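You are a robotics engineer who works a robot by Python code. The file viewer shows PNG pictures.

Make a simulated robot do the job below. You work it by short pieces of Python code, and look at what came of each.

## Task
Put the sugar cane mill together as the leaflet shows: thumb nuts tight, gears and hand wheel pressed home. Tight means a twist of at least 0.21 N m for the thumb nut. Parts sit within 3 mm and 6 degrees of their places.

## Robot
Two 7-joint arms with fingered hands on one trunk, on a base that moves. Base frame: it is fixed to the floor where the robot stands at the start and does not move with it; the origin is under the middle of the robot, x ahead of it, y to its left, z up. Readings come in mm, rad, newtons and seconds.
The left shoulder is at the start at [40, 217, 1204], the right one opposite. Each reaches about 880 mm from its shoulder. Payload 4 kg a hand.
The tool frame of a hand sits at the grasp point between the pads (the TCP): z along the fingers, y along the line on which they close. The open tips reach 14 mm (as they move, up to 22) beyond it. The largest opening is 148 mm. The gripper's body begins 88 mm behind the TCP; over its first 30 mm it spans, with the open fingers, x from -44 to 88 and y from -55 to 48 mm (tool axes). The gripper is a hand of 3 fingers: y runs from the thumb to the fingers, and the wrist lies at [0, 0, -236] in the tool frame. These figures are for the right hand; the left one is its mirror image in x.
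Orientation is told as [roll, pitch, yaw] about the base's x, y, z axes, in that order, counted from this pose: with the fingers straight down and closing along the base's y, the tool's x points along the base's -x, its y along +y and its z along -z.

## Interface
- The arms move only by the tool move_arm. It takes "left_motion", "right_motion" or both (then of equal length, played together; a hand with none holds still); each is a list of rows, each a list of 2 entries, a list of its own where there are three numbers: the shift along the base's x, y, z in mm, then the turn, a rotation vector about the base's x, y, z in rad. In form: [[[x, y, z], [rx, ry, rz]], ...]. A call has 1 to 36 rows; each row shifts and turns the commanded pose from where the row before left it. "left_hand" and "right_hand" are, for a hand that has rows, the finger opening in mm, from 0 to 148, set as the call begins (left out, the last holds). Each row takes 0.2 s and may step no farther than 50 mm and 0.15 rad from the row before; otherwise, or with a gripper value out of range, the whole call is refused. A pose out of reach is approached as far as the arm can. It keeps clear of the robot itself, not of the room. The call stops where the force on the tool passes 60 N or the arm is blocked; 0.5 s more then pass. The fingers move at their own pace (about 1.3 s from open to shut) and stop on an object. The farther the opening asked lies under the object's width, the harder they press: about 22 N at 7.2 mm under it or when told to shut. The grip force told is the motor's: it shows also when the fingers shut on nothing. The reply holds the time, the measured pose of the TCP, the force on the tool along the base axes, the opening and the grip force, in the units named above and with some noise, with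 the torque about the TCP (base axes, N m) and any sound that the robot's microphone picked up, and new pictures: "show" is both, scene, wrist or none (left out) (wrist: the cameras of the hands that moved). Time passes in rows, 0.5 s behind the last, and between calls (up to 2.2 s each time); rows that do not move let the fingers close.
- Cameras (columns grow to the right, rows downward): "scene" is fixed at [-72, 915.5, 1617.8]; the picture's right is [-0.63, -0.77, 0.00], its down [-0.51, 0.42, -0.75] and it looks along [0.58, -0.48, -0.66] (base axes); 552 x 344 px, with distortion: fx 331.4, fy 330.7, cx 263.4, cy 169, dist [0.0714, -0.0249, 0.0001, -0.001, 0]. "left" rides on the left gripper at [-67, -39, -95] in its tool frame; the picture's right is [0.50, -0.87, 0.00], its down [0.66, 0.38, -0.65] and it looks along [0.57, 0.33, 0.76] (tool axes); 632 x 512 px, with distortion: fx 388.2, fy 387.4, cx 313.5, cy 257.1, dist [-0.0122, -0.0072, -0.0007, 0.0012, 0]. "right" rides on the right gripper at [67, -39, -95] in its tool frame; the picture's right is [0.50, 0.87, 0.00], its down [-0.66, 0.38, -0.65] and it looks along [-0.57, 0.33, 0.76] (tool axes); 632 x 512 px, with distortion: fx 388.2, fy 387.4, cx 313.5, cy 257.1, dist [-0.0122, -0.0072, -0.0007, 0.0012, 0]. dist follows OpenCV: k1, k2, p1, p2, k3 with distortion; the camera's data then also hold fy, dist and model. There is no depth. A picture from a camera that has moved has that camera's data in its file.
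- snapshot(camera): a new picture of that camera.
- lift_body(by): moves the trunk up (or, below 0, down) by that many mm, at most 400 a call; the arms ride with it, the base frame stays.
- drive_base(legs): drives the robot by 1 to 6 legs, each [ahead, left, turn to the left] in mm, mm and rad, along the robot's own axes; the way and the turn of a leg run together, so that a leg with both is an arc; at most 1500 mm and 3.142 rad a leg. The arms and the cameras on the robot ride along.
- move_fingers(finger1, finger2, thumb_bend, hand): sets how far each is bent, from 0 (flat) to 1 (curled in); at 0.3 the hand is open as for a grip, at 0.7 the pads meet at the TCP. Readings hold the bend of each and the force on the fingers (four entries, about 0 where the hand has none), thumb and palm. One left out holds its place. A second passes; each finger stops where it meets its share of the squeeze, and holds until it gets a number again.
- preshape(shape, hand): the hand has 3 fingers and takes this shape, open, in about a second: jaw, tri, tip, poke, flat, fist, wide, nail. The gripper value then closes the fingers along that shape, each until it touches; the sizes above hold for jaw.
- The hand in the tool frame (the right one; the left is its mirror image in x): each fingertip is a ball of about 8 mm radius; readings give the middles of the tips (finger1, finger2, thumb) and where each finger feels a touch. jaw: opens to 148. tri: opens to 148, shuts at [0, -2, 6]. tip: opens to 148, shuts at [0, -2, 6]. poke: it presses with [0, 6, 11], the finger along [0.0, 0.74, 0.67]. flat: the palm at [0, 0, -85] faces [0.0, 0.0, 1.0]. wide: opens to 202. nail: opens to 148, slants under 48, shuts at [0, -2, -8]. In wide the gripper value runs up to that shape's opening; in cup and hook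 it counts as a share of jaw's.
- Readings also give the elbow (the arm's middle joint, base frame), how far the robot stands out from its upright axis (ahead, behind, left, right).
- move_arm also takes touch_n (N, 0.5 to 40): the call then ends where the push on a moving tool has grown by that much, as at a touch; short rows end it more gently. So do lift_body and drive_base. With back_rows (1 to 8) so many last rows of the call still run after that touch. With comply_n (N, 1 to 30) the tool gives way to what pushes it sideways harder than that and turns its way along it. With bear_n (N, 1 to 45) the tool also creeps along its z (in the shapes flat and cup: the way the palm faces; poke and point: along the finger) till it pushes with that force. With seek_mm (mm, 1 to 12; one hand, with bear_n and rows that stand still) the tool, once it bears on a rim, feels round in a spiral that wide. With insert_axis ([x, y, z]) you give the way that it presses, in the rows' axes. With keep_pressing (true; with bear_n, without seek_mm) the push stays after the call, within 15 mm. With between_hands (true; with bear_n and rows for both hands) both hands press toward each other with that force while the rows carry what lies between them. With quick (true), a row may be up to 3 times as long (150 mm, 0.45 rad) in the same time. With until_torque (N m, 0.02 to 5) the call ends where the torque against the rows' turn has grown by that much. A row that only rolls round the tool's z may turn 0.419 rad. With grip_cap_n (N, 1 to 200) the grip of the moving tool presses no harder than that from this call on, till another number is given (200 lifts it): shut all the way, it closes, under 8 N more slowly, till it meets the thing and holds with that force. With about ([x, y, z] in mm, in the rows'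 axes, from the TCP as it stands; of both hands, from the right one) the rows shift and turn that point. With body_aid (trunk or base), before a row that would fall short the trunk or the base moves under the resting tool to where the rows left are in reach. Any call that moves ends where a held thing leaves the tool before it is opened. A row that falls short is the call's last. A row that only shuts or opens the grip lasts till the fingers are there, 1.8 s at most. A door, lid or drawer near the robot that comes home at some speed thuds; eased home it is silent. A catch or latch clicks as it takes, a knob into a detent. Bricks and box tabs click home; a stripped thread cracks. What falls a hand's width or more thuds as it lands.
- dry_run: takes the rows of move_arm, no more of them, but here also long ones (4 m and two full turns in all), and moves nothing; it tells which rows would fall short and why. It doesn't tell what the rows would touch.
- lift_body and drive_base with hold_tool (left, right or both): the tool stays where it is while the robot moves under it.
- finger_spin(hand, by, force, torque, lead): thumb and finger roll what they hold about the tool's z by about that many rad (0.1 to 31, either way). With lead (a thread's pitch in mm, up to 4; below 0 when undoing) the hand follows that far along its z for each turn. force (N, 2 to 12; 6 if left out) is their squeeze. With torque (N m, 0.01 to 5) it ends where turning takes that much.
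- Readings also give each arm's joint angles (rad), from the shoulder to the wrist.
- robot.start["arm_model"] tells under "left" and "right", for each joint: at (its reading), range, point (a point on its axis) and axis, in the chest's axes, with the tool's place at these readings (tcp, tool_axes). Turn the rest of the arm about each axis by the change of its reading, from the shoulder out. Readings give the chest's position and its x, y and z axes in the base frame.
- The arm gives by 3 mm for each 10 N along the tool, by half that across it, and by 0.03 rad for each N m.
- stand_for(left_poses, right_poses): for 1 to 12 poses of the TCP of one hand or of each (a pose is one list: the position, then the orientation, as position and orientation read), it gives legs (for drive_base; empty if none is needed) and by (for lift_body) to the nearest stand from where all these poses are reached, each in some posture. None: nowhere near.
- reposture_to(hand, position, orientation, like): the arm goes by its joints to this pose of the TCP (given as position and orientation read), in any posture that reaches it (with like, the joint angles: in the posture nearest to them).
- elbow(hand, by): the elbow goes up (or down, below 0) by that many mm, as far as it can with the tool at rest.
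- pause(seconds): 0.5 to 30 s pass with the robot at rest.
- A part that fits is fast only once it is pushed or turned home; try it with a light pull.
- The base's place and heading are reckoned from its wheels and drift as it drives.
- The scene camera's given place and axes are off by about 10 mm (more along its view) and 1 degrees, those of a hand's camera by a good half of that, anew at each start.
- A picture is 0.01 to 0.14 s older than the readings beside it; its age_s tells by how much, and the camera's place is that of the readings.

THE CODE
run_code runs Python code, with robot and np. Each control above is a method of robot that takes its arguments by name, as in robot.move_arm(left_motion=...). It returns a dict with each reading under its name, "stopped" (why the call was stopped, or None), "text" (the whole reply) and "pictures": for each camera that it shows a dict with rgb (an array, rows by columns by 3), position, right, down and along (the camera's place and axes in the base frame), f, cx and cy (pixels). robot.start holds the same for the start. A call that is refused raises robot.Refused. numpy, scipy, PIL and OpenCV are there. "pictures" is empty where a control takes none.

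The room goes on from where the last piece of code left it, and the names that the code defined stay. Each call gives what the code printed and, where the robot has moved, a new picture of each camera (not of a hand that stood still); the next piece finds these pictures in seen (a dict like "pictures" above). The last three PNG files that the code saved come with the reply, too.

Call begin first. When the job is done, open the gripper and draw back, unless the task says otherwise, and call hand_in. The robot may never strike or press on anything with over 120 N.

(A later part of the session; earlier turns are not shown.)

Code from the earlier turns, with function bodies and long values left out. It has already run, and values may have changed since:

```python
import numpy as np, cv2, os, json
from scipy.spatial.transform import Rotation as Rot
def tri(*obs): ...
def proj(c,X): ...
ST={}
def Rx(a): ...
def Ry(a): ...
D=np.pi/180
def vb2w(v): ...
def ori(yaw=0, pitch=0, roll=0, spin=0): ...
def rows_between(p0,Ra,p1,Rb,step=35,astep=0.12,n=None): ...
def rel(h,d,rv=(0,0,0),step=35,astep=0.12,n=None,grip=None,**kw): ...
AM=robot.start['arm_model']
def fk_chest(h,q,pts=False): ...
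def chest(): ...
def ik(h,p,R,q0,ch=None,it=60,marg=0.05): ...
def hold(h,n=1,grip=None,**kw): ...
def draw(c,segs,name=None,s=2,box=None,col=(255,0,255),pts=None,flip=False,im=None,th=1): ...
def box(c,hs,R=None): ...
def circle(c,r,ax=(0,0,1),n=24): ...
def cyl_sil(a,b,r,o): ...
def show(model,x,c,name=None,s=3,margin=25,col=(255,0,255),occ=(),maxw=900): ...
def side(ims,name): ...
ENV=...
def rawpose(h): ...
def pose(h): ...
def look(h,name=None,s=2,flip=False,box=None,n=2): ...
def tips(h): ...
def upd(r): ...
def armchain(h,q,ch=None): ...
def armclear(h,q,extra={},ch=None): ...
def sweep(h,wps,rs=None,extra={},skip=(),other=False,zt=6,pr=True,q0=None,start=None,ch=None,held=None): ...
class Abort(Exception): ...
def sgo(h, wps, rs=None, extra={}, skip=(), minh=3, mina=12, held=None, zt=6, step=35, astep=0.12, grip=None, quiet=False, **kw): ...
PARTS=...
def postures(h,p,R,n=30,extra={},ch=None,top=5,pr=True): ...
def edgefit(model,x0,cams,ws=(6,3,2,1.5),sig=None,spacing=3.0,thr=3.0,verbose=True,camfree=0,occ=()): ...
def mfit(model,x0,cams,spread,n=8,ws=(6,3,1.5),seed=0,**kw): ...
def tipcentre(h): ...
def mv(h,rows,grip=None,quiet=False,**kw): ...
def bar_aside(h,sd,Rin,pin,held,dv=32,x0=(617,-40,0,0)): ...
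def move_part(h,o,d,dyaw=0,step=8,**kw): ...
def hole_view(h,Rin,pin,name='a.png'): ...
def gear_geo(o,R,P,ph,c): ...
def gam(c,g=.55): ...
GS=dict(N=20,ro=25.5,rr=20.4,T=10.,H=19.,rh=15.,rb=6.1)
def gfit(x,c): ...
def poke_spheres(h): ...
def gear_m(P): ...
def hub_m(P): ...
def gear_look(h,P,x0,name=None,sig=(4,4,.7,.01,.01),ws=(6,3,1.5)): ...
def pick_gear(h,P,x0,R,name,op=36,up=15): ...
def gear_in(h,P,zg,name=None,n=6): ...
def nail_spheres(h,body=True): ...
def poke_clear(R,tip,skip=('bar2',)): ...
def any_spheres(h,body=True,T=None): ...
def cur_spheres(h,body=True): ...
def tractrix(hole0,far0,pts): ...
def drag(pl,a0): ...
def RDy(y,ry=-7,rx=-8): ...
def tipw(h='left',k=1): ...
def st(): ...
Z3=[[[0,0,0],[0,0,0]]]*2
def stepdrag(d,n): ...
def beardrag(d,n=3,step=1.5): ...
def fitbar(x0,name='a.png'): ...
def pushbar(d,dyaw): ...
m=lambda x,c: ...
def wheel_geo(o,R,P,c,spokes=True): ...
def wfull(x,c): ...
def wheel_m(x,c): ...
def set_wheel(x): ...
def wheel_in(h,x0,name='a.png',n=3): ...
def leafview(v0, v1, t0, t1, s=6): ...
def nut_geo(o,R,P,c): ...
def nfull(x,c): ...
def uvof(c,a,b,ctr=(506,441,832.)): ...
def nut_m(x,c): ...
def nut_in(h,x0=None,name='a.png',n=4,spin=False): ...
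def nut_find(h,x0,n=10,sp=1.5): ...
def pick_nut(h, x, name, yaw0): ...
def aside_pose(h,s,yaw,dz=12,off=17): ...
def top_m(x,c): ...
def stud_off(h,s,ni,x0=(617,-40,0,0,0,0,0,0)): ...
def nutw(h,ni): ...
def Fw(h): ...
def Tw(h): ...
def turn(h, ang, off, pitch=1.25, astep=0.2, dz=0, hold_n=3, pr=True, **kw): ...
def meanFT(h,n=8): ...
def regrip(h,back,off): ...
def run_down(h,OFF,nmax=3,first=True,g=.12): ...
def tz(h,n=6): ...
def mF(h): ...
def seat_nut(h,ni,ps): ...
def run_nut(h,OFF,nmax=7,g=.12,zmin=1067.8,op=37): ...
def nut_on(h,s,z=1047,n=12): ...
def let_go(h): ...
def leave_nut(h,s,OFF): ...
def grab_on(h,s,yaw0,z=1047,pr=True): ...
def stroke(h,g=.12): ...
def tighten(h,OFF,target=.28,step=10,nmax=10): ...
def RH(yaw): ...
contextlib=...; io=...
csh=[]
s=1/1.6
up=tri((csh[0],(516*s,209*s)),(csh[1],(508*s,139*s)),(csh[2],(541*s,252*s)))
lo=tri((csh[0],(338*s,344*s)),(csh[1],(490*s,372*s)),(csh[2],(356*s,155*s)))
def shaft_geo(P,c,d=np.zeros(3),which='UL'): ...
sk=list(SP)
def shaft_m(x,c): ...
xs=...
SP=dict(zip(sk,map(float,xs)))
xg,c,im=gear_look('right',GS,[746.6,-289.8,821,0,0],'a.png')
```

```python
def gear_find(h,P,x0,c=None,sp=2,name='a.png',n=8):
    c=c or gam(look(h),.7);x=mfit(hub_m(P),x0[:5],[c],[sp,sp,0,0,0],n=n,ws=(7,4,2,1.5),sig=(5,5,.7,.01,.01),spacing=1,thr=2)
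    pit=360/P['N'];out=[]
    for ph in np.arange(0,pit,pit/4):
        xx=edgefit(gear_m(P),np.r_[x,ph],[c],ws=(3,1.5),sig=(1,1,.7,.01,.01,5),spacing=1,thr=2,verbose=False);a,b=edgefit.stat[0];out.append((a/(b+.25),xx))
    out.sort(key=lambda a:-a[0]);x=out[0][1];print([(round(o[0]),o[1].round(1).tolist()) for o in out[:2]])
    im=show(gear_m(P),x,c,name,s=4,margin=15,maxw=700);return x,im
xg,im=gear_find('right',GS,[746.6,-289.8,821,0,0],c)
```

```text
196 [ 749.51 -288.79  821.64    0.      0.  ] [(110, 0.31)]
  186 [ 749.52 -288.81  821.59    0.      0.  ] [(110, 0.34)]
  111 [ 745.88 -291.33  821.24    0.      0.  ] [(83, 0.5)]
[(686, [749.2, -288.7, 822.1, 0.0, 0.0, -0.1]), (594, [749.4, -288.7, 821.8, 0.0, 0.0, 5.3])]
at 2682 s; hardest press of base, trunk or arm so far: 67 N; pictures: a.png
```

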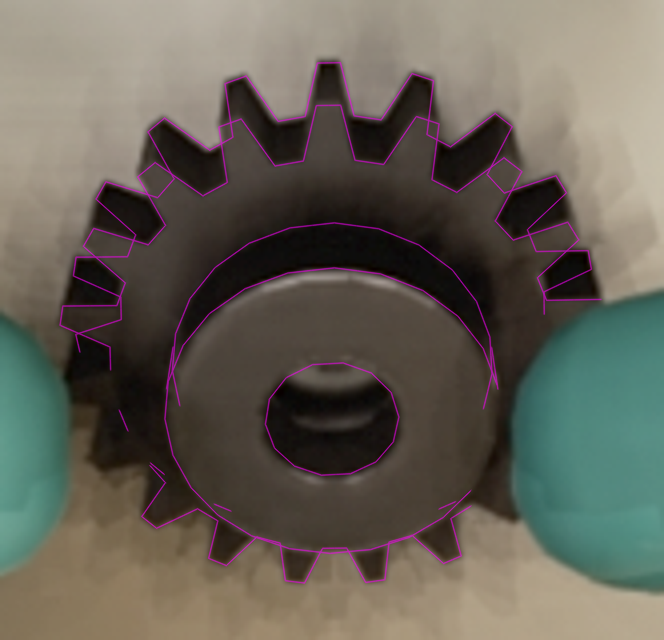

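```python
def gear_held(h,P,x0,name='a.png',n=5,ph=True):
    # x: back-face centre in the tool frame, two tilts, tooth phase
    c=gam(look(h),.7);p,R=c['tcp']
    def geo(x,c): return gear_geo(p+R@x[:3],R@Rx(np.pi)@Rot.from_euler('xy',x[3:5]*D).as_matrix(),P,x[5],c)
    x=mfit(geo,x0,[c],[.6,.6,.5,.5,.5,100/P['N'] if ph else .5],n=n,ws=(4,2,1.5),sig=[2,2,2,3,3,8],spacing=1,thr=2)
    im=show(geo,x,c,name,s=4,margin=15,maxw=600);return x,c,im
def pick_gear(h,P,xg,Rg,skipn,op=35,cap=10):
    tc=tipcentre(h);pg=np.r_[xg[:2],xg[2]+P['T']]-Rg@[tc[0],tc[1],0];hold(h,1,op,quiet=True);hold(h,2,quiet=True)
    ex={k:v for k,v in PARTS.items() if not k.startswith(skipn)}
    r=sgo(h,[(pg+[0,0,20],Rg),(pg+[0,0,4],Rg)],extra=ex,step=3,minh=0,touch_n=4,quiet=True)
    if r['stopped']: raise Abort('touched early')
    r=rel(h,[0,0,-10],step=.7,touch_n=4);print('TCP over face %.1f'%(pose(h)[0][2]-xg[2]-P['T']))
    hold(h,6,0 if False else 6,grip_cap_n=cap,bear_n=4);hold(h,3,bear_n=4);tips(h)
    rel(h,[0,0,15],step=3,quiet=True);hold(h,4);tips(h)
    p,R=pose(h);a=Rot.from_matrix((R@Rx(np.pi)).T).as_euler('xyz')/D;tc=tipcentre(h)
    return gear_held(h,P,np.r_[tc,P['T']-1.5,0,0,a[2]+xg[5]])
gi,c,im=pick_gear('right',GS,xg,ori(-60),'gearS')
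```

```text
r t=2690 p=[ 749.6 -289.4  829.7] o=[ -0.2   0.  -59.9] F=[-0.1 -0.9  2.2] T=[0.02 0.01 0.01] gap=34.7 gf=0.0 ff=[1.2 0.  0.2 0. ] q=[ 1.29  0.83 -1.45  1.4  -2.28  1.74  2.66]
  STOPPED: stopped in row 15 (right hand): the force on the tool changed by as much as was asked; the commanded pose now 
TCP over face -2.0
r t=2691 p=[ 748.7 -289.3  828.2] o=[ -0.   -0.1 -60.1] F=[-0.7  0.3  5.2] T=[-0.01  0.04 -0.01] gap=26.4 gf=9.5 ff=[8.2 6.4 8.6 0.1] q=[ 1.28  0.83 -1.45  1.4  -2.28  1.74  2.66]
r t=2692 p=[ 748.7 -289.2  828.2] o=[ -0.1  -0.2 -60.1] F=[-0.7 -1.8  5.2] T=[0.01 0.05 0.03] gap=26.2 gf=10.2 ff=[7.9 6.8 9.1 0. ] q=[ 1.28  0.83 -1.45  1.41 -2.28  1.74  2.66]
  tips r [20.8 18.3 19.9] z [-8.6 -8.4 -9. ] bend [0.69, 0.7, 0.56] {'right_touch': [[14.6, 9.5, -7.9], [-11.9, 6.5, -8.6], [-0.2, -15.7, -5.9]]}
r t=2695 p=[ 748.6 -290.1  842. ] o=[ -0.1  -0.2 -60.1] F=[-0.2  0.1 -1. ] T=[ 0.06 -0.03 -0.01] gap=26.0 gf=9.9 ff=[6.3 6.4 6.4 0. ] q=[ 1.31  0.84 -1.45  1.42 -2.28  1.76  2.66]
  tips r [19.9 18.3 19.9] z [-8.7 -8.4 -9. ] bend [0.69, 0.7, 0.56] {'right_touch': [[12.1, 8.4, -9.8], [-12.2, 5.6, -9.6], [-1.0, -14.6, -9.1]]}
  391 [   0.22   -0.43    7.02   -0.34   -0.45 -120.15] [(254, 0.4)]
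  385 [   0.2    -0.44    7.04   -0.33   -0.43 -120.17] [(254, 0.41)]
  278 [   0.89   -0.67    8.15    2.71   -0.66 -118.67] [(211, 0.51)]
at 2695 s; hardest press of base, trunk or arm so far: 67 N; pictures: scene, right, a.png
```

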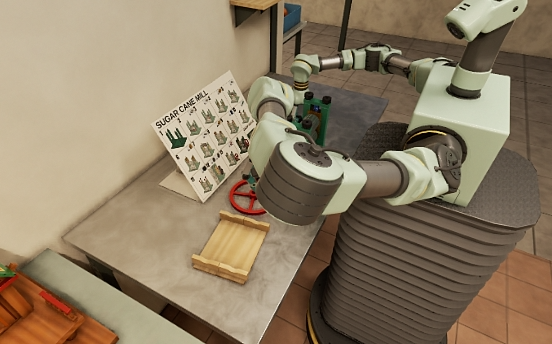

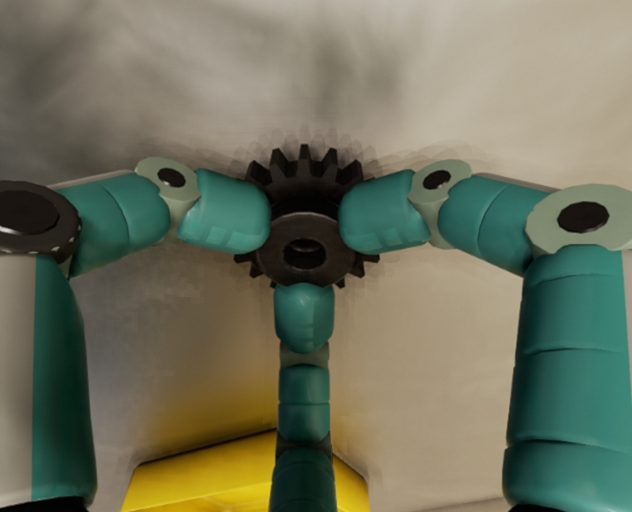

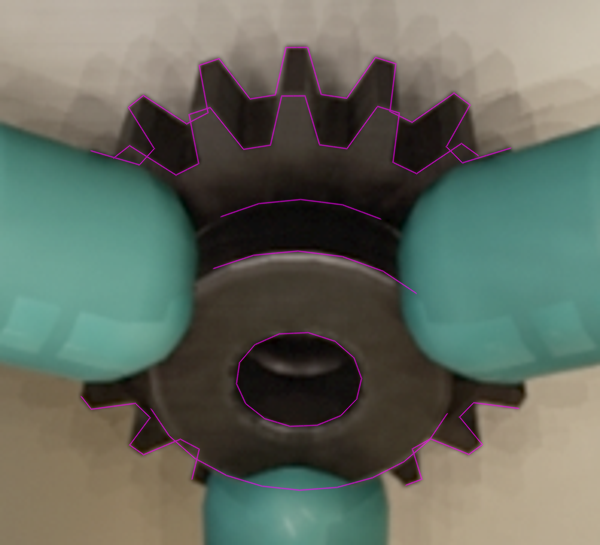

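```python
for k in [k for k in PARTS if k.startswith('gearS')]: del PARTS[k]
heldG=np.array([[20*np.cos(a),20*np.sin(a),2,6] for a in np.arange(0,360,20)*D])
sgo('right',[([735,-285,875],ori(-60)),([690,-260,900],Rx(45*D)@ori(-60))],extra=PARTS,held=heldG,step=8,astep=.08);hold('right',2,quiet=True)
gi1,c,im1=gear_held('right',GS,gi,None,n=3,ph=False)
if abs(gi1[2]-gi[2])<.8:
    sgo('right',[([640,-235,940],RH(-60))],extra=PARTS,held=heldG,step=8,astep=.08);hold('right',3,quiet=True);tips('right')
    gi2,c,im2=gear_held('right',GS,gi1,None,n=3,ph=False);side([im1,im2],'a.png')
```

```text
r t=2698 p=[ 689.9 -260.1  899.7] o=[ 27.2  37.6 -50.4] F=[-0.2  0.4 -2.1] T=[ 0.02 -0.01  0.01] gap=26.0 gf=9.7 ff=[5.8 6.7 6.7 0. ] q=[ 1.    1.09 -1.06  1.42 -1.52  1.6   2.3 ]
  373 [  -0.06   -0.56    7.48   -0.01   -0.91 -120.59] [(261, 0.45)]
  370 [  -0.09   -0.53    7.51   -0.04   -0.84 -120.55] [(259, 0.45)]
  366 [  -0.11   -0.53    7.53   -0.03   -0.82 -120.57] [(260, 0.46)]
r t=2701 p=[ 639.9 -235.2  939.9] o=[90.  59.9 -0. ] F=[-0.   0.7 -0.5] T=[ 0.05 -0.    0.05] gap=25.1 gf=10.4 ff=[6.  6.7 7.6 0. ] q=[ 0.6   1.06 -0.85  1.28 -0.88  1.76  1.79]
  arm clear (57.9, 'table', 22)
  tips r [19.  20.2 19.9] z [-8.4 -8.5 -9. ] bend [0.7, 0.7, 0.56] {'right_touch': [[12.0, 8.6, -8.2], [-12.9, 5.8, -9.1], [-1.9, -15.5, -6.9]]}
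  351 [   0.22   -0.74    6.86   -0.53   -1.72 -120.69] [(256, 0.48)]
  351 [   0.2    -0.73    6.89   -0.55   -1.7  -120.69] [(256, 0.48)]
  348 [   0.3    -0.78    6.8    -0.36   -1.83 -120.7 ] [(254, 0.48)]
at 2702 s; hardest press of base, trunk or arm so far: 67 N; pictures: scene, right, a.png
```

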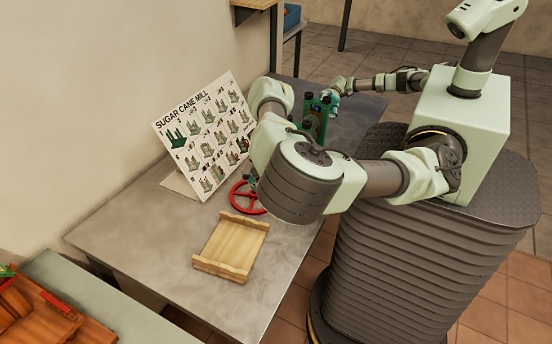

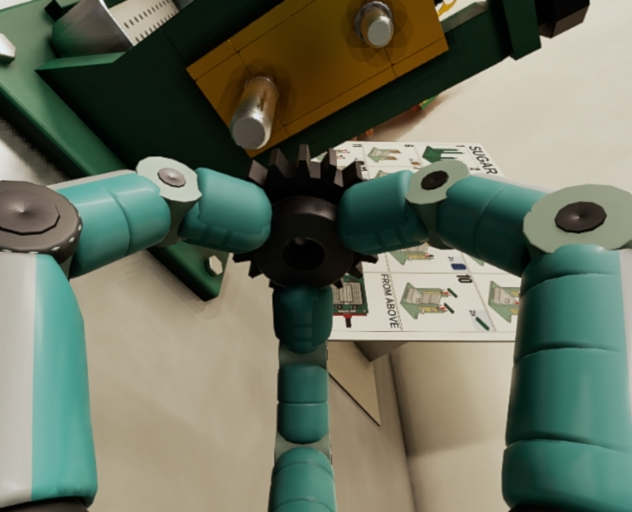

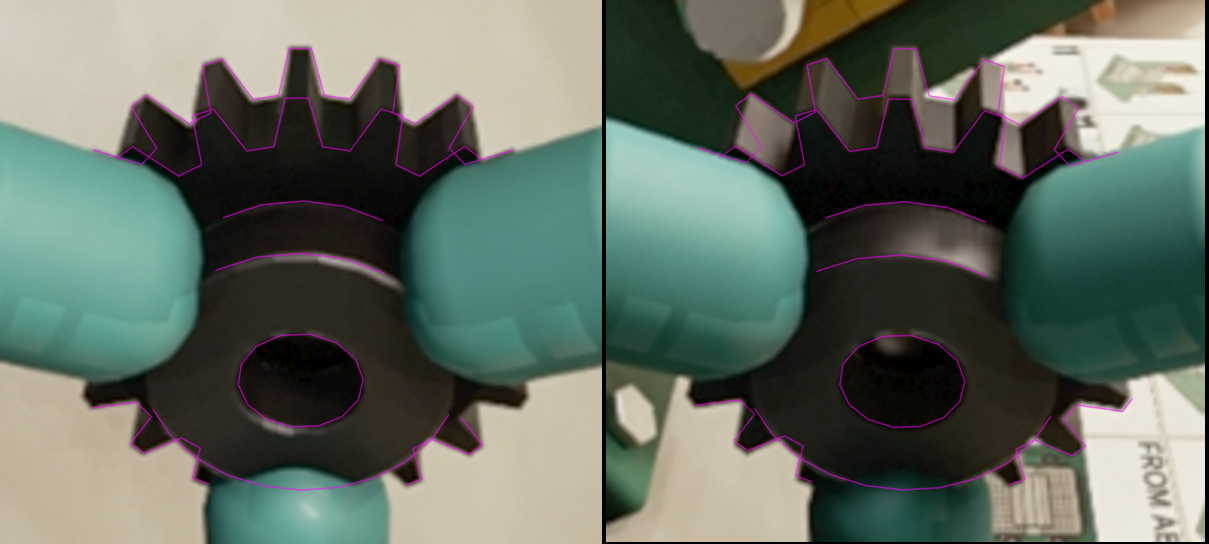

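```python
print({k:(ENV[k][0],ENV[k][1]) for k in['rlos','rups','blocksR']})
ENV['shL']=box([618.6,-165,924.3],[8,24,8]);ENV['shU']=box([617.6,-152,982.3],[6,11.5,6]);gi=gi2
def gw(h,gi):
    p,R=pose(h);Rg=R@Rx(np.pi)@Rot.from_euler('xy',gi[3:5]*D).as_matrix();return p+R@gi[:3],-Rg[:,2]
def shaft_off(h,P,gi,k,occ=(),d0=(0,0,0),which='UL'):
    gi,c,im=gear_held(h,P,gi,None,n=3,ph=False);p,R=c['tcp'];Rg=R@Rx(np.pi)@Rot.from_euler('xy',gi[3:5]*D).as_matrix();o=p+R@gi[:3]
    m=lambda x,c:shaft_geo(SP,c,np.array(x[:3]),which)
    d=mfit(m,d0,[c],[1.5,1,1.5],n=6,ws=(6,3,1.5),sig=[3,3,3],spacing=1,thr=2,occ=gear_geo(o,Rg,P,gi[5],c)[1]+list(occ))
    e=np.array([SP[k+'u'],SP[k+'v'],SP[k+'z']])+d;P_=proj(c,e[None])[0].astype(int)
    side([im,draw(c,m(d,c)[0],None,s=4,box=(P_[0]-75,P_[1]-75,P_[0]+75,P_[1]+75))],'a.png');print('shaft end',e.round(2),'gear',o.round(2),'axis',(-Rg[[0,2],2]/D).round(1));return gi,e,d
sgo('right',[([640,-215,980],RH(-60)),([643,-181,977],RH(-60))],extra=PARTS,held=heldG,step=8);hold('right',3,quiet=True)
gi,e,dsh=shaft_off('right',GS,gi,'u')
```

```text
{'rlos': (array([617.4, -61. , 924. ]), array([123.,   9.,   9.])), 'rups': (array([617.4, -48.5, 983. ]), array([110.5,   9. ,   9. ])), 'blocksR': (array([ 617.4, -125. ,  954. ]), array([26. , 13.4, 53.5]))}
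r t=2705 p=[ 642.8 -180.9  976.8] o=[89.7 60.4  0.2] F=[-0.   0.2 -1.3] T=[-0.01 -0.01 -0.03] gap=25.1 gf=10.0 ff=[5.4 6.8 7.4 0. ] q=[ 0.63  1.07 -0.83  1.51 -0.79  1.51  2.03]
  arm clear (96.4, 'table', 22)
  363 [   0.27   -0.98    6.85    0.44   -0.98 -120.63] [(258, 0.46)]
  363 [   0.32   -0.98    6.8     0.37   -1.06 -120.62] [(258, 0.46)]
  362 [   0.26   -0.98    6.85    0.48   -0.93 -120.67] [(261, 0.47)]
  311 [0.54 0.1  1.61] [(177, 0.32)]
  311 [0.54 0.11 1.6 ] [(177, 0.32)]
  277 [0.6  0.28 1.5 ] [(177, 0.39)]
shaft end [ 618.1  -163.24  983.87] gear [ 641.85 -173.87  976.43] axis [-1.2  0.5]
at 2706 s; hardest press of base, trunk or arm so far: 67 N; pictures: scene, right, a.png
```

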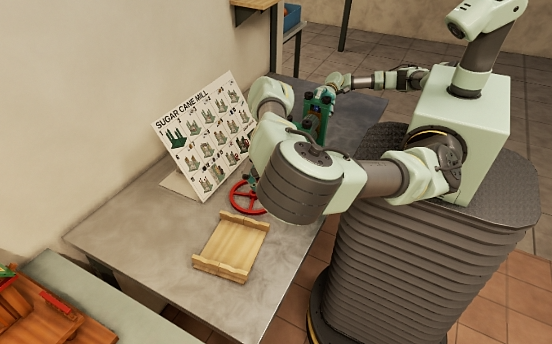

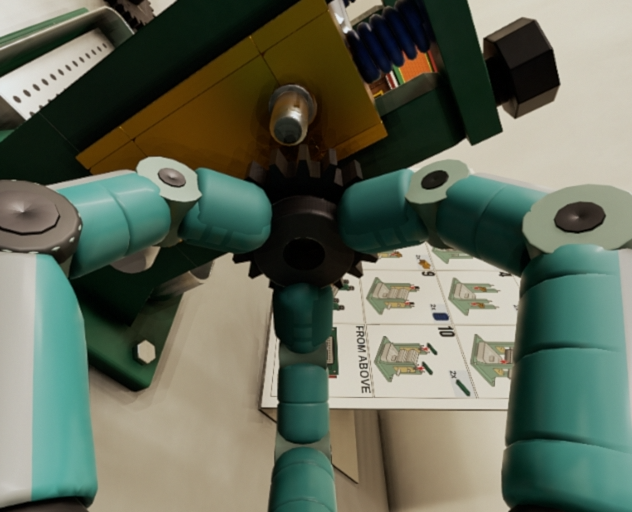

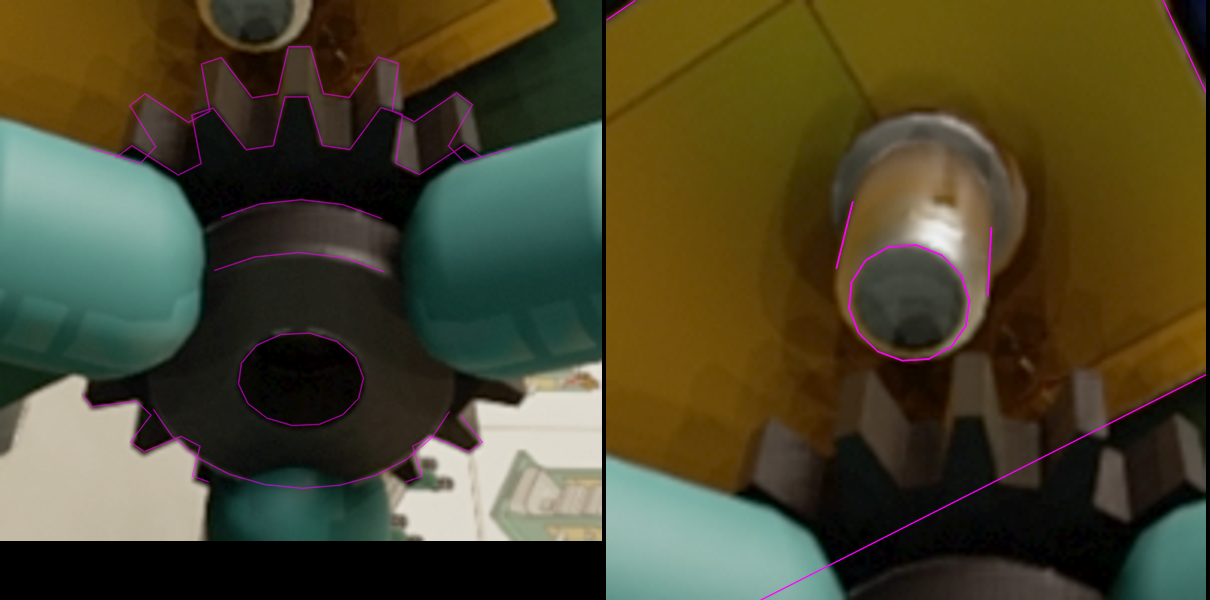

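```python
o,ax=gw('right',gi);d=e-o;rel('right',[d[0],0,d[2]],step=4,quiet=True);rel('right',[0,d[1]-2.5,0],step=2,touch_n=4,quiet=True)
r=rel('right',[0,16,0],step=.6,touch_n=4,quiet=True);F=mF('right');o,ax=gw('right',gi);print('in by %.1f'%(o[1]-e[1]),(o-e).round(1),F.round(1),Tw('right').round(2));tips('right')
gi3,c,im=gear_held('right',GS,gi,'a.png',n=3,ph=False)
```

```text
in by 13.4 [-0.1 13.4  0.1] [-1.  -0.6 -0.2] [0.   0.03 0.03]
  tips r [20.4 19.1 20.9] z [-9.2 -8.6 -9.2] bend [0.7, 0.7, 0.56] {'right_touch': [[12.3, 8.0, -8.6], [-13.3, 6.5, -8.9], [-2.1, -15.4, -6.8]]}
  381 [   0.82   -1.17    6.34    0.64   -1.71 -120.13] [(259, 0.43)]
  375 [   0.81   -1.18    6.36    0.66   -1.71 -120.16] [(259, 0.44)]
  365 [   0.88   -1.18    6.25    0.67   -1.79 -120.11] [(259, 0.46)]
at 2716 s; hardest press of base, trunk or arm so far: 67 N; pictures: scene, right, a.png
```

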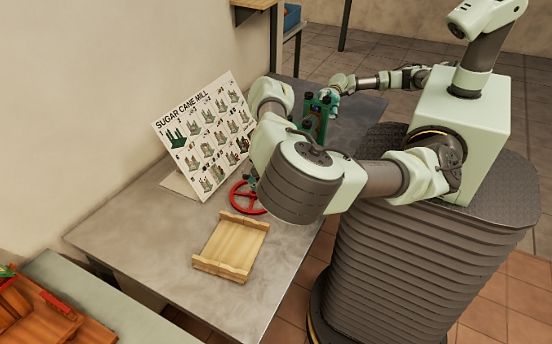

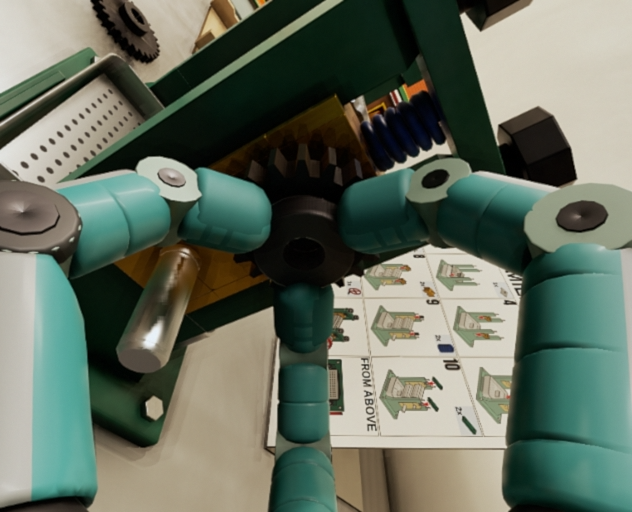

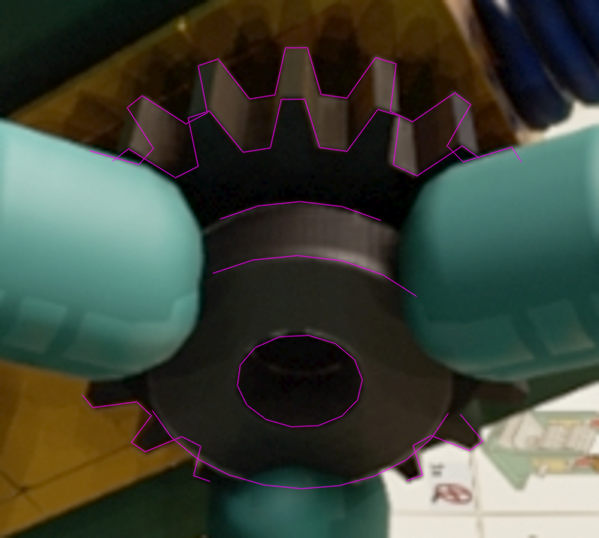

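```python
def snd(r): return [l for l in r['text'].split('\n') if any(k in l.lower() for k in('sound','heard','click','crack','thud'))]
def push_log(h,n,step,fmax,ref,off):
    for i in range(n):
        r=mv(h,rows_between(np.zeros(3),np.eye(3),[0,step,0],np.eye(3),n=2)+Z3*2,quiet=True);F=vb2w(ST[h+'_mean force']) if h+'_mean force' in ST else Fw(h)
        p,R=rawpose(h);t=np.array(ST[h+'_fingertips'])
        print('raw in %.1f'%((p+R@off)[1]-ref),'F',F.round(1),'tips r',np.hypot(t[:,0],t[:,1]).round(0),'z',t[:,2],snd(r))
        if -F[1]>fmax or r['stopped']: break
push_log('right',14,1,16,e[1],gi[:3])
gi3,c,im=gear_held('right',GS,gi3,'a.png',n=3,ph=False);print(gw('right',gi3)[0]-e)
```

```text
raw in 12.8 F [-1.2 -0.4 -1.5] tips r [19. 19. 21.] z [-9.3 -8.6 -9.2] []
raw in 14.1 F [-1.1 -0.8 -0.4] tips r [19. 19. 21.] z [-9.3 -8.6 -9.1] []
raw in 16.3 F [-1.4 -0.8 -0.1] tips r [20. 19. 21.] z [-9.  -8.6 -9.1] []
raw in 16.5 F [-2.  -0.6 -1.6] tips r [19. 19. 21.] z [-9.7 -8.6 -9.6] []
raw in 18.0 F [-1.5 -0.2 -2. ] tips r [20. 19. 21.] z [-9.3 -8.6 -9.6] []
raw in 19.6 F [-0.8 -0.5 -1.2] tips r [20. 19. 21.] z [-9.3 -8.6 -9.6] []
raw in 19.8 F [-1.9 -0.5 -1.8] tips r [19. 19. 21.] z [-8.7 -9.5 -9.6] []
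raw in 21.2 F [-2.4 -0.9 -0.3] tips r [20. 19. 21.] z [-10.1  -9.5  -9.6] []
raw in 21.1 F [-1.8 -1.4 -2. ] tips r [20. 19. 21.] z [-9.  -9.7 -9.6] []
raw in 21.2 F [-1.2 -2.3 -0.5] tips r [20. 19. 21.] z [-9.  -9.7 -9.6] []
raw in 21.4 F [-3.  -4.8 -2. ] tips r [20. 19. 21.] z [-9.2 -9.7 -9.6] ['heard: snap']
raw in 21.6 F [-2.  -6.3 -2.3] tips r [20. 19. 21.] z [-9.  -9.7 -9.6] []
raw in 21.7 F [-4.1 -7.6  0. ] tips r [20. 19. 21.] z [-9.  -9.7 -9.6] []
raw in 21.8 F [-3.9 -9.9  0.2] tips r [20. 19. 21.] z [-11.2  -9.7  -9.6] []
  367 [   1.22   -1.12    5.73    0.12   -3.   -119.45] [(246, 0.42)]
  348 [   1.1    -1.18    5.62    0.28   -2.47 -119.74] [(247, 0.46)]
  337 [   1.11   -1.      5.85    0.06   -2.83 -119.42] [(246, 0.48)]
[-0.615 20.88   0.615]
at 2735 s; hardest press of base, trunk or arm so far: 67 N; pictures: scene, right, a.png
```

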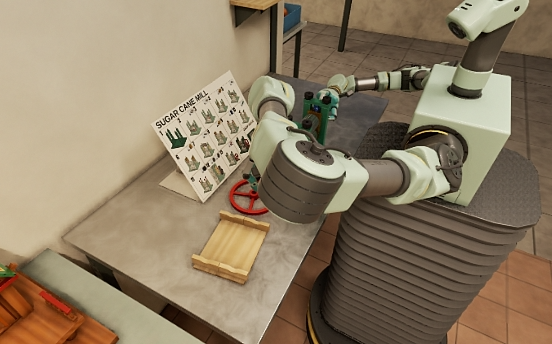

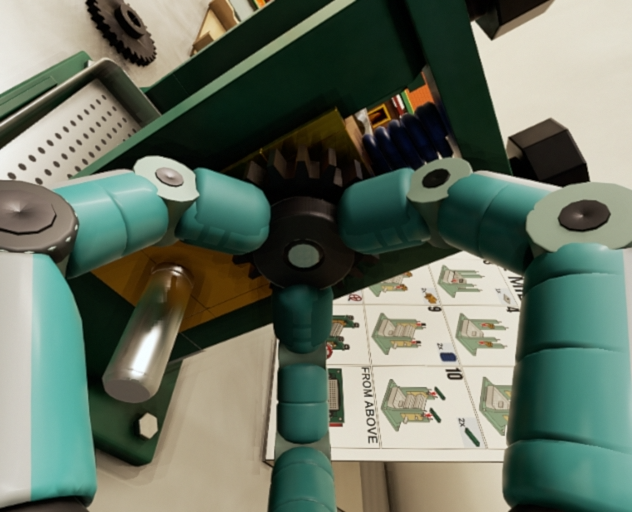

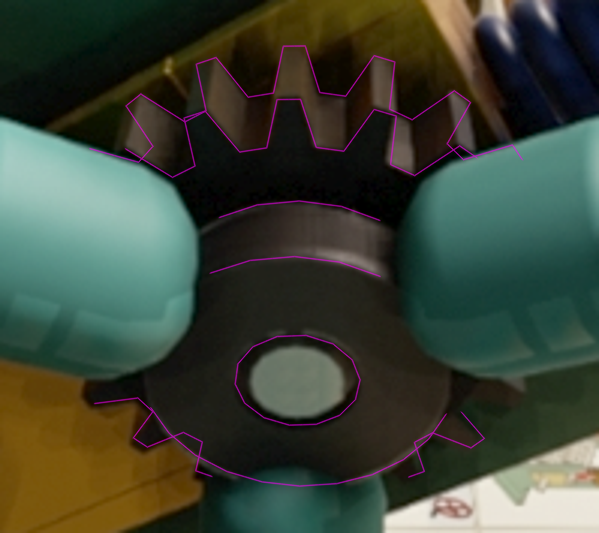

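```python
push_log('right',4,1,14,e[1],gi[:3]);print('back');push_log('right',10,-1,99,e[1],gi[:3])
gi3,c,im=gear_held('right',GS,gi3,'a.png',n=3,ph=False);print(gw('right',gi3)[0]-e)
```

```text
raw in 22.1 F [ -4.9 -12.3   0.2] tips r [20. 19. 21.] z [-11.2  -9.7  -9.7] []
raw in 22.2 F [ -4.8 -14.5   0.5] tips r [20. 19. 21.] z [-11.2  -9.7  -9.7] []
back
raw in 22.0 F [ -3.7 -12.    0.1] tips r [20. 19. 21.] z [-11.2  -9.7  -9.7] []
raw in 21.9 F [ -3.5 -10.   -2.1] tips r [20. 19. 21.] z [-11.2  -9.7  -8.9] []
raw in 21.7 F [-4.3 -8.5 -2.1] tips r [20. 19. 21.] z [-8.9 -9.7 -8.9] []
raw in 21.6 F [-2.6 -7.1 -2. ] tips r [20. 19. 21.] z [-8.9 -9.7 -8.9] []
raw in 21.4 F [-2.8 -4.4 -2.2] tips r [20. 19. 21.] z [-8.9 -9.7 -8.9] []
raw in 21.2 F [-2.5 -3.5 -2.6] tips r [19. 19. 21.] z [-9.6 -9.4 -8.9] []
raw in 21.2 F [-2.5 -1.2 -0.8] tips r [20. 19. 21.] z [-9.4 -9.4 -8.9] []
raw in 21.0 F [-3.6 -0.4 -2.3] tips r [20. 19. 21.] z [-9.4 -9.4 -8.9] []
raw in 20.7 F [-2.3  2.3 -0.1] tips r [20. 20. 21.] z [-9.4 -9.8 -8.9] []
raw in 20.7 F [-2.5  2.6 -0.8] tips r [20. 20. 21.] z [-9.4 -9.8 -8.9] []
  382 [   1.09   -1.36    5.94   -0.29   -1.68 -119.96] [(256, 0.42)]
  374 [   1.11   -1.33    5.92   -0.49   -1.7  -119.83] [(258, 0.44)]
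  359 [   1.06   -1.21    6.11   -0.23   -1.77 -119.8 ] [(255, 0.46)]
[-0.942 19.41   0.475]
at 2750 s; hardest press of base, trunk or arm so far: 67 N; pictures: scene, a.png
```

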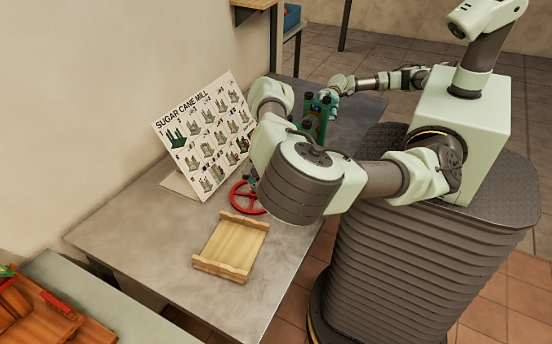

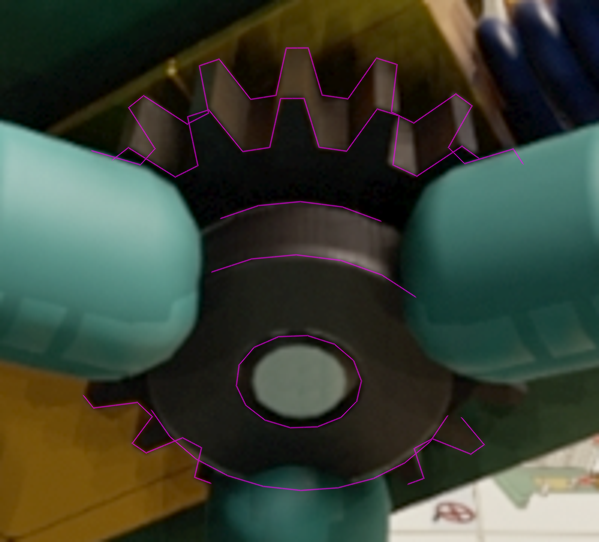

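```python
rel('right',[0,1,0],n=1,quiet=True);hold('right',1,40,quiet=True);hold('right',2,quiet=True);rel('right',[0,-45,0],step=4,touch_n=5,quiet=True)
RG0=Rx(np.pi/2)  # gear frame on a shaft: its z (hub side) points to -v
def ong_m(P): return lambda x,c:gear_geo(np.array(x[:3]),RG0,P,x[3],c)
def on_shaft(h,P,x0,c=None,name='a.png',occ=()):
    c=c or gam(look(h),.7);pit=360/P['N'];out=[]
    for ph in np.arange(0,pit,pit/5):
        xx=edgefit(ong_m(P),np.r_[x0[:3],ph],[c],ws=(5,3,1.5),sig=(2,2,2,6),spacing=1,thr=2,verbose=False,occ=occ);a,b=edgefit.stat[0];out.append((a/(b+.25),xx))
    out.sort(key=lambda a:-a[0]);x=out[0][1];print([(round(o[0]),o[1].round(1).tolist()) for o in out[:3]])
    return x,c,show(ong_m(P),x,c,name,s=4,margin=25,maxw=700)
hold('right',3,quiet=True);XS,c,im=on_shaft('right',GS,[618,-143.5,983.5])
d=mfit(lambda x,c:shaft_geo(SP,c,np.array(x[:3]),'L'),[0,0,1],[c],[1,1,1],n=4,ws=(5,3,1.5),sig=[3,3,3],spacing=1,thr=2,occ=ong_m(GS)(XS,c)[1]);print('gear back face from block face %.1f'%(SP['bv']+d[1]-XS[1]))
ENV['gearU']=box([617.6,-152,982.5],[25.5,10,25.5])
```

```text
[(756, [617.3, -142.8, 983.3, -0.2]), (630, [617.5, -142.8, 983.2, 17.5]), (622, [617.6, -142.8, 983.3, 10.7])]
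  289 [-1.63  0.32  1.83] [(162, 0.31)]
  275 [-0.74  1.89  0.24] [(168, 0.36)]
  275 [-0.74  1.88  0.25] [(168, 0.36)]
gear back face from block face 0.8
at 2756 s; hardest press of base, trunk or arm so far: 67 N; pictures: scene, right, a.png
```

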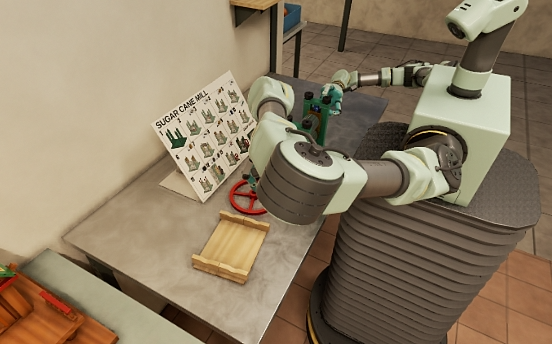

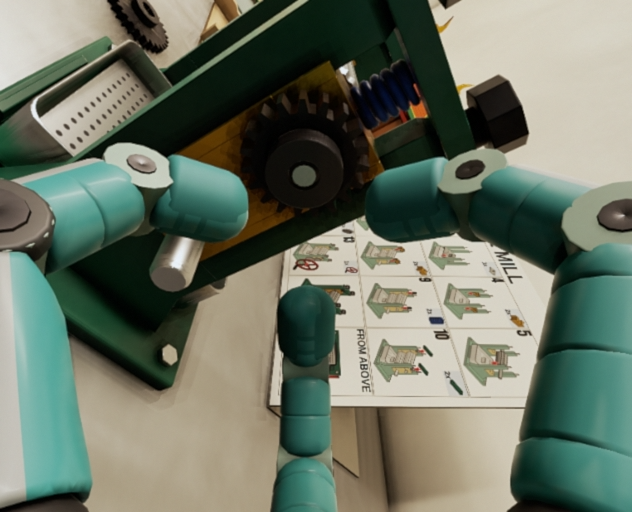

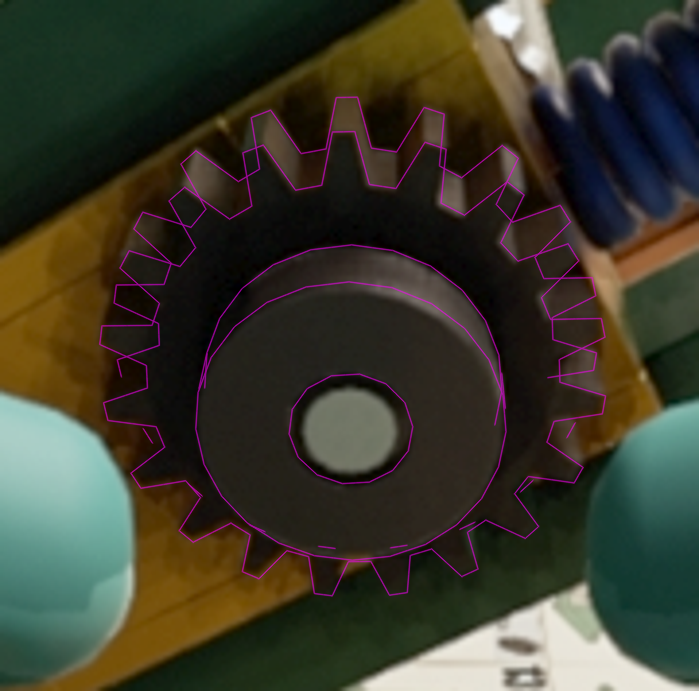

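```python
sgo('right',[([617,-260,1000],RH(-60)),([600,-280,1100],Rx(45*D)@ori(-40)),([560,-260,1170],ori(-20))],extra=PARTS,step=20)
c0,C0=chest()
for dv in(0,90,170):
 for dz in(60,150):
  ch=(c0+[0,dv,dz],C0);out=[]
  for tgt,yaw in(([523.7,178,828],-40),([690,195,845],-20)):
    st_=(np.array([560,-260+dv,1170.+dz]),ori(-20))
    with contextlib.redirect_stdout(io.StringIO()): a=sweep('right',[([tgt[0],tgt[1],1150],ori(yaw)),(tgt,ori(yaw))],rs=(30,30,30),extra={},q0=ST['right_joint angles'],start=st_,ch=ch,skip=('table','column'))
    q,e1,e2=ik('right',tgt,ori(yaw),sweep.q,ch);print(dv,dz,tgt,a[:2],q.round(2),round(e1,1),armchain('right',q,ch)[0][3].round())
```

```text
r t=2760 p=[ 559.9 -259.8 1170. ] o=[ -0.1  -0.5 -19.7] F=[-0.1  0.7  0. ] T=[0.02 0.02 0.  ] gap=39.5 gf=0.0 ff=[0.1 0.  0.1 0. ] q=[ 2.06  1.06 -1.38  2.02 -2.16  2.65  1.91]
0 60 [523.7, 178, 828] (61.4, -49.5) [ 0.98 -0.12 -1.42  1.47 -2.81  2.16  2.95] 26.7 [ 539.  -90. 1042.]
0 60 [690, 195, 845] (65.6, -33.0) [ 1.17 -0.23 -1.44  0.96 -2.6   1.85  2.52] 0.0 [ 561.  -52. 1106.]
0 150 [523.7, 178, 828] (61.4, -30.1) [ 0.83 -0.14 -1.47  1.25 -2.81  1.9   2.95] 25.6 [ 506.  -84. 1091.]
0 150 [690, 195, 845] (65.6, -8.7) [ 1.02 -0.33 -1.43  0.66 -2.63  1.62  2.45] 0.1 [ 527.  -19. 1156.]
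90 60 [523.7, 178, 828] (61.4, -55.2) [ 0.94  0.15 -1.38  1.79 -2.81  2.19  2.95] 25.9 [ 539. -103. 1029.]
90 60 [690, 195, 845] (65.6, -42.4) [ 1.15  0.04 -1.43  1.31 -2.63  1.92  2.54] 0.0 [ 575.  -59. 1092.]
90 150 [523.7, 178, 828] (61.4, -32.3) [ 0.81  0.14 -1.44  1.58 -2.81  1.93  2.95] 25.0 [ 507.  -98. 1079.]
90 150 [690, 195, 845] (65.6, -22.5) [ 1.   -0.02 -1.43  1.1  -2.68  1.73  2.51] 0.0 [ 548.  -39. 1134.]
170 60 [523.7, 178, 828] (61.4, -47.4) [ 0.91  0.39 -1.34  2.01 -2.81  2.18  2.95] 20.9 [ 518. -108. 1028.]
170 60 [690, 195, 845] (65.6, -42.7) [ 1.13  0.25 -1.4   1.5  -2.63  1.94  2.51] 0.0 [ 568.  -56. 1088.]
170 150 [523.7, 178, 828] (61.4, -20.6) [ 0.78  0.38 -1.41  1.79 -2.81  1.9   2.95] 21.1 [ 488. -103. 1082.]
170 150 [690, 195, 845] (65.6, -26.0) [ 0.98  0.2  -1.41  1.31 -2.68  1.75  2.49] 0.0 [ 544.  -38. 1130.]
at 2760 s; hardest press of base, trunk or arm so far: 67 N; pictures: scene, right
```

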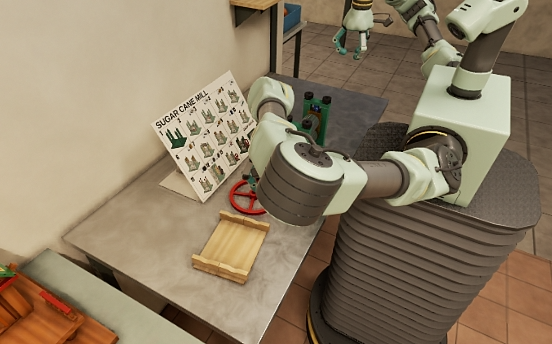

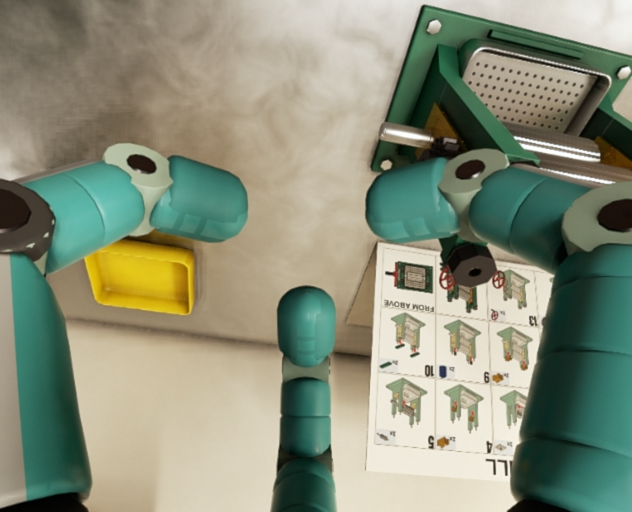

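```python
for dv in(0,90,170):
 for dz in(60,150):
  ch=(c0+[0,dv,dz],C0)
  for tgt,yaw in(([523.7,178,828],40),([690,195,845],40)):
    o=postures('right',np.array(tgt,float),ori(yaw),n=25,ch=ch,pr=False)
    o=[a for a in o if a[3][5]>0]
    print(dv,dz,tgt[0],[(a[1][:2],a[2],np.round(a[3],1).tolist(),a[4]) for a in o[:1]])
```

```text
0 60 523.7 [((28.6, 'nutLF'), 0.08, [1.6, -0.3, -2.3, 1.7, -1.8, 1.0, 2.6], [578.0, -29.0, 1243.0])]
0 60 690 [((29.4, 'nutLR'), 0.08, [1.5, -0.3, -2.2, 1.0, -1.6, 1.2, 1.7], [577.0, -27.0, 1207.0])]
0 150 523.7 [((27.5, 'nutLF'), 0.08, [1.4, -0.3, -2.3, 1.5, -2.0, 1.0, 2.5], [568.0, -30.0, 1244.0])]
0 150 690 [((4.5, 'nutLF'), 0.08, [1.1, -0.3, -1.6, 0.7, -2.4, 1.5, 1.5], [537.0, -22.0, 1171.0])]
90 60 523.7 [((23.8, 'nutLF'), 0.32, [1.6, -0.1, -2.2, 1.9, -2.1, 1.1, 2.6], [602.0, -27.0, 1238.0])]
90 60 690 [((41.4, 'nutLR'), 0.3, [1.6, -0.1, -2.2, 1.3, -1.6, 1.1, 1.9], [600.0, -16.0, 1237.0])]
90 150 523.7 [((6.8, 'nutLF'), 0.41, [1.3, 0.0, -2.2, 1.7, -2.4, 1.3, 2.5], [584.0, -54.0, 1208.0])]
90 150 690 [((44.6, 'nutLR'), 0.27, [1.4, -0.1, -2.2, 1.1, -1.7, 1.1, 1.8], [589.0, -5.0, 1245.0])]
170 60 523.7 [((9.2, 'nutLF'), 0.37, [1.5, 0.2, -2.2, 2.1, -2.3, 1.2, 2.6], [601.0, -48.0, 1210.0])]
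170 60 690 [((15.3, 'nutLR'), 0.61, [1.5, 0.2, -2.0, 1.5, -2.0, 1.4, 1.8], [599.0, -44.0, 1191.0])]
170 150 523.7 [((6.6, 'nutLF'), 0.38, [1.3, 0.2, -2.2, 1.9, -2.5, 1.3, 2.4], [582.0, -51.0, 1211.0])]
170 150 690 [((26.6, 'nutLR'), 0.56, [1.3, 0.2, -2.0, 1.3, -2.1, 1.3, 1.8], [587.0, -26.0, 1216.0])]
at 2760 s; hardest press of base, trunk or arm so far: 67 N; pictures: none, as the robot has not moved
```

```python
def ik3(h,p,R,q0,q3,ch=None):
    c,C=ch or chest();pt=C.T@(np.array(p,float)-c);Rt=C.T@R;q=np.array(q0,float);q[2]=q3;rg=np.array(AM[h]['range'])
    for i in range(60):
        pp,RR,Pj,Aj=fk_chest(h,q,True);e=np.r_[(pt-pp)/300,Rot.from_matrix(Rt@RR.T).as_rotvec()]
        if np.linalg.norm(e)<1e-3: break
        J=np.r_[np.cross(Aj,pp-Pj).T/300,Aj.T];J[:,2]=0;dq=J.T@np.linalg.solve(J@J.T+1e-3*np.eye(6),e);q=q+dq*min(1,.3/np.abs(dq).max())
    return q,np.linalg.norm(e),np.minimum(q-rg[:,0],rg[:,1]-q).min()
for dv in(90,170,260):
 for dz in(60,150):
  ch=(c0+[0,dv,dz],C0)
  for tgt,yaw in(([523.7,178,828],110),([690,195,845],70)):
    s_=''
    for q3 in(-2.3,-2.4,-2.5):
        q,e_,m=ik3('right',tgt,ori(yaw),[1.6,0,-2.3,1.6,-1.8,1,1.5],q3,ch);s_+=' | %.1f: cl %.0f m %.2f q6 %.1f q7 %.1f'%(q3,armclear('right',q,{},ch)[0],m,q[5],q[6])
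    print(dv,dz,tgt[0],s_)
```

```text
90 60 523.7  | -2.3: cl 31 m 0.27 q6 1.0 q7 1.5 | -2.4: cl 44 m 0.17 q6 0.8 q7 1.6 | -2.5: cl 56 m 0.07 q6 0.6 q7 1.7
90 60 690  | -2.3: cl 46 m 0.27 q6 1.0 q7 1.4 | -2.4: cl 54 m 0.17 q6 1.0 q7 1.3 | -2.5: cl 61 m 0.07 q6 0.9 q7 1.3
90 150 523.7  | -2.3: cl 22 m 0.27 q6 1.1 q7 1.4 | -2.4: cl 35 m 0.17 q6 0.9 q7 1.5 | -2.5: cl 46 m 0.07 q6 0.8 q7 1.6
90 150 690  | -2.3: cl 48 m 0.26 q6 1.0 q7 1.3 | -2.4: cl 55 m 0.17 q6 0.9 q7 1.3 | -2.5: cl 61 m 0.07 q6 0.9 q7 1.3
170 60 523.7  | -2.3: cl 22 m 0.27 q6 1.1 q7 1.4 | -2.4: cl 36 m 0.17 q6 1.0 q7 1.5 | -2.5: cl 48 m 0.07 q6 0.8 q7 1.7
170 60 690  | -2.3: cl 48 m 0.27 q6 1.0 q7 1.4 | -2.4: cl 56 m 0.17 q6 0.9 q7 1.4 | -2.5: cl 64 m 0.07 q6 0.8 q7 1.4
170 150 523.7  | -2.3: cl 18 m 0.27 q6 1.1 q7 1.3 | -2.4: cl 30 m 0.17 q6 1.0 q7 1.5 | -2.5: cl 41 m 0.07 q6 0.9 q7 1.6
170 150 690  | -2.3: cl 52 m 0.27 q6 1.0 q7 1.4 | -2.4: cl 59 m 0.17 q6 0.9 q7 1.4 | -2.5: cl 66 m 0.07 q6 0.8 q7 1.4
260 60 523.7  | -2.3: cl 13 m 0.27 q6 1.2 q7 1.2 | -2.4: cl 23 m 0.17 q6 1.1 q7 1.3 | -2.5: cl 34 m 0.07 q6 1.0 q7 1.5
260 60 690  | -2.3: cl 48 m 0.27 q6 1.0 q7 1.3 | -2.4: cl 56 m 0.17 q6 0.9 q7 1.3 | -2.5: cl 64 m 0.07 q6 0.8 q7 1.3
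260 150 523.7  | -2.3: cl 17 m 0.27 q6 1.2 q7 1.2 | -2.4: cl 25 m 0.17 q6 1.1 q7 1.3 | -2.5: cl 34 m 0.07 q6 0.9 q7 1.4
260 150 690  | -2.3: cl 54 m 0.27 q6 0.9 q7 1.3 | -2.4: cl 61 m 0.17 q6 0.9 q7 1.3 | -2.5: cl 68 m 0.07 q6 0.8 q7 1.4
at 2760 s; hardest press of base, trunk or arm so far: 67 N; pictures: none, as the robot has not moved
```

```python
for du,dv in((0,70),(-40,70),(-70,70)):
  ch=(c0+[du,dv,60],C0)
  for tgt,yaw in(([523.7,178,828],110),([690,195,845],70)):
    s_=''
    for q3 in(-2.2,-2.35,-2.5):
        q,e_,m=ik3('right',tgt,ori(yaw),[1.6,0,-2.3,1.6,-1.8,1,1.5],q3,ch);s_+=' | %.2f: cl %.0f m %.2f q2 %.2f q4 %.1f'%(q3,armclear('right',q,{},ch)[0],m,q[1],q[3])
    print(du,dv,tgt[0],s_)
  for dz in(-40,-100):
    ch=(c0+[du,dv,dz],C0)
    for v in(-150,-260):
        q,e1,e2=ik('right',[618,v,924],RH(-110),[1,1.2,-1.4,1.5,-.5,1.5,2.5],ch);print('   mount',dz,v,q.round(2),round(e1,1),armclear('right',q,{},ch))
```

```text
0 70 523.7  | -2.20: cl 18 m 0.31 q2 -0.10 q4 1.9 | -2.35: cl 39 m 0.20 q2 -0.20 q4 1.9 | -2.50: cl 57 m 0.06 q2 -0.34 q4 1.9
0 70 690  | -2.20: cl 36 m 0.27 q2 -0.13 q4 1.2 | -2.35: cl 49 m 0.21 q2 -0.19 q4 1.2 | -2.50: cl 59 m 0.07 q2 -0.26 q4 1.2
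   mount -40 -150 [ 0.97  1.21 -1.45  1.46 -0.51  1.57  2.55] 0.0 (41.0, 'table', 22)
   mount -40 -260 [ 0.99  1.19 -1.45  1.03 -0.78  2.14  2.27] 0.0 (41.0, 'table', 22)
   mount -100 -150 [ 1.07  1.28 -1.42  1.57 -0.49  1.52  2.71] 0.0 (41.0, 'table', 22)
   mount -100 -260 [ 1.08  1.28 -1.42  1.17 -0.74  2.06  2.45] 0.1 (41.0, 'table', 22)
-40 70 523.7  | -2.20: cl 20 m 0.33 q2 -0.07 q4 1.8 | -2.35: cl 38 m 0.22 q2 -0.17 q4 1.8 | -2.50: cl 54 m 0.07 q2 -0.29 q4 1.8
-40 70 690  | -2.20: cl 34 m 0.23 q2 -0.17 q4 1.0 | -2.35: cl 45 m 0.18 q2 -0.22 q4 1.0 | -2.50: cl 55 m 0.07 q2 -0.27 q4 1.0
   mount -40 -150 [ 1.02  1.1  -1.44  1.29 -0.56  1.65  2.57] 0.1 (41.0, 'table', 22)
   mount -40 -260 [ 1.05  1.05 -1.46  0.8  -0.89  2.29  2.21] 0.1 (41.1, 'table', 22)
   mount -100 -150 [ 1.11  1.17 -1.41  1.41 -0.54  1.59  2.72] 0.0 (41.0, 'table', 22)
   mount -100 -260 [ 1.14  1.15 -1.42  0.97 -0.82  2.18  2.42] 0.0 (41.0, 'table', 22)
-70 70 523.7  | -2.20: cl 23 m 0.34 q2 -0.06 q4 1.7 | -2.35: cl 39 m 0.22 q2 -0.15 q4 1.7 | -2.50: cl 54 m 0.07 q2 -0.26 q4 1.7
-70 70 690  | -2.20: cl 33 m 0.18 q2 -0.22 q4 0.8 | -2.35: cl 42 m 0.15 q2 -0.26 q4 0.8 | -2.50: cl 50 m 0.07 q2 -0.30 q4 0.8
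   mount -40 -150 [ 1.05  1.02 -1.44  1.14 -0.6   1.74  2.56] 0.0 (41.0, 'table', 22)
   mount -40 -260 [ 1.11  0.9  -1.51  0.52 -1.06  2.55  2.04] 0.2 (41.1, 'table', 22)
   mount -100 -150 [ 1.14  1.09 -1.41  1.27 -0.58  1.66  2.72] 0.2 (41.1, 'table', 22)
   mount -100 -260 [ 1.18  1.03 -1.44  0.77 -0.92  2.32  2.34] 0.2 (41.1, 'table', 22)
at 2760 s; hardest press of base, trunk or arm so far: 67 N; pictures: none, as the robot has not moved
```

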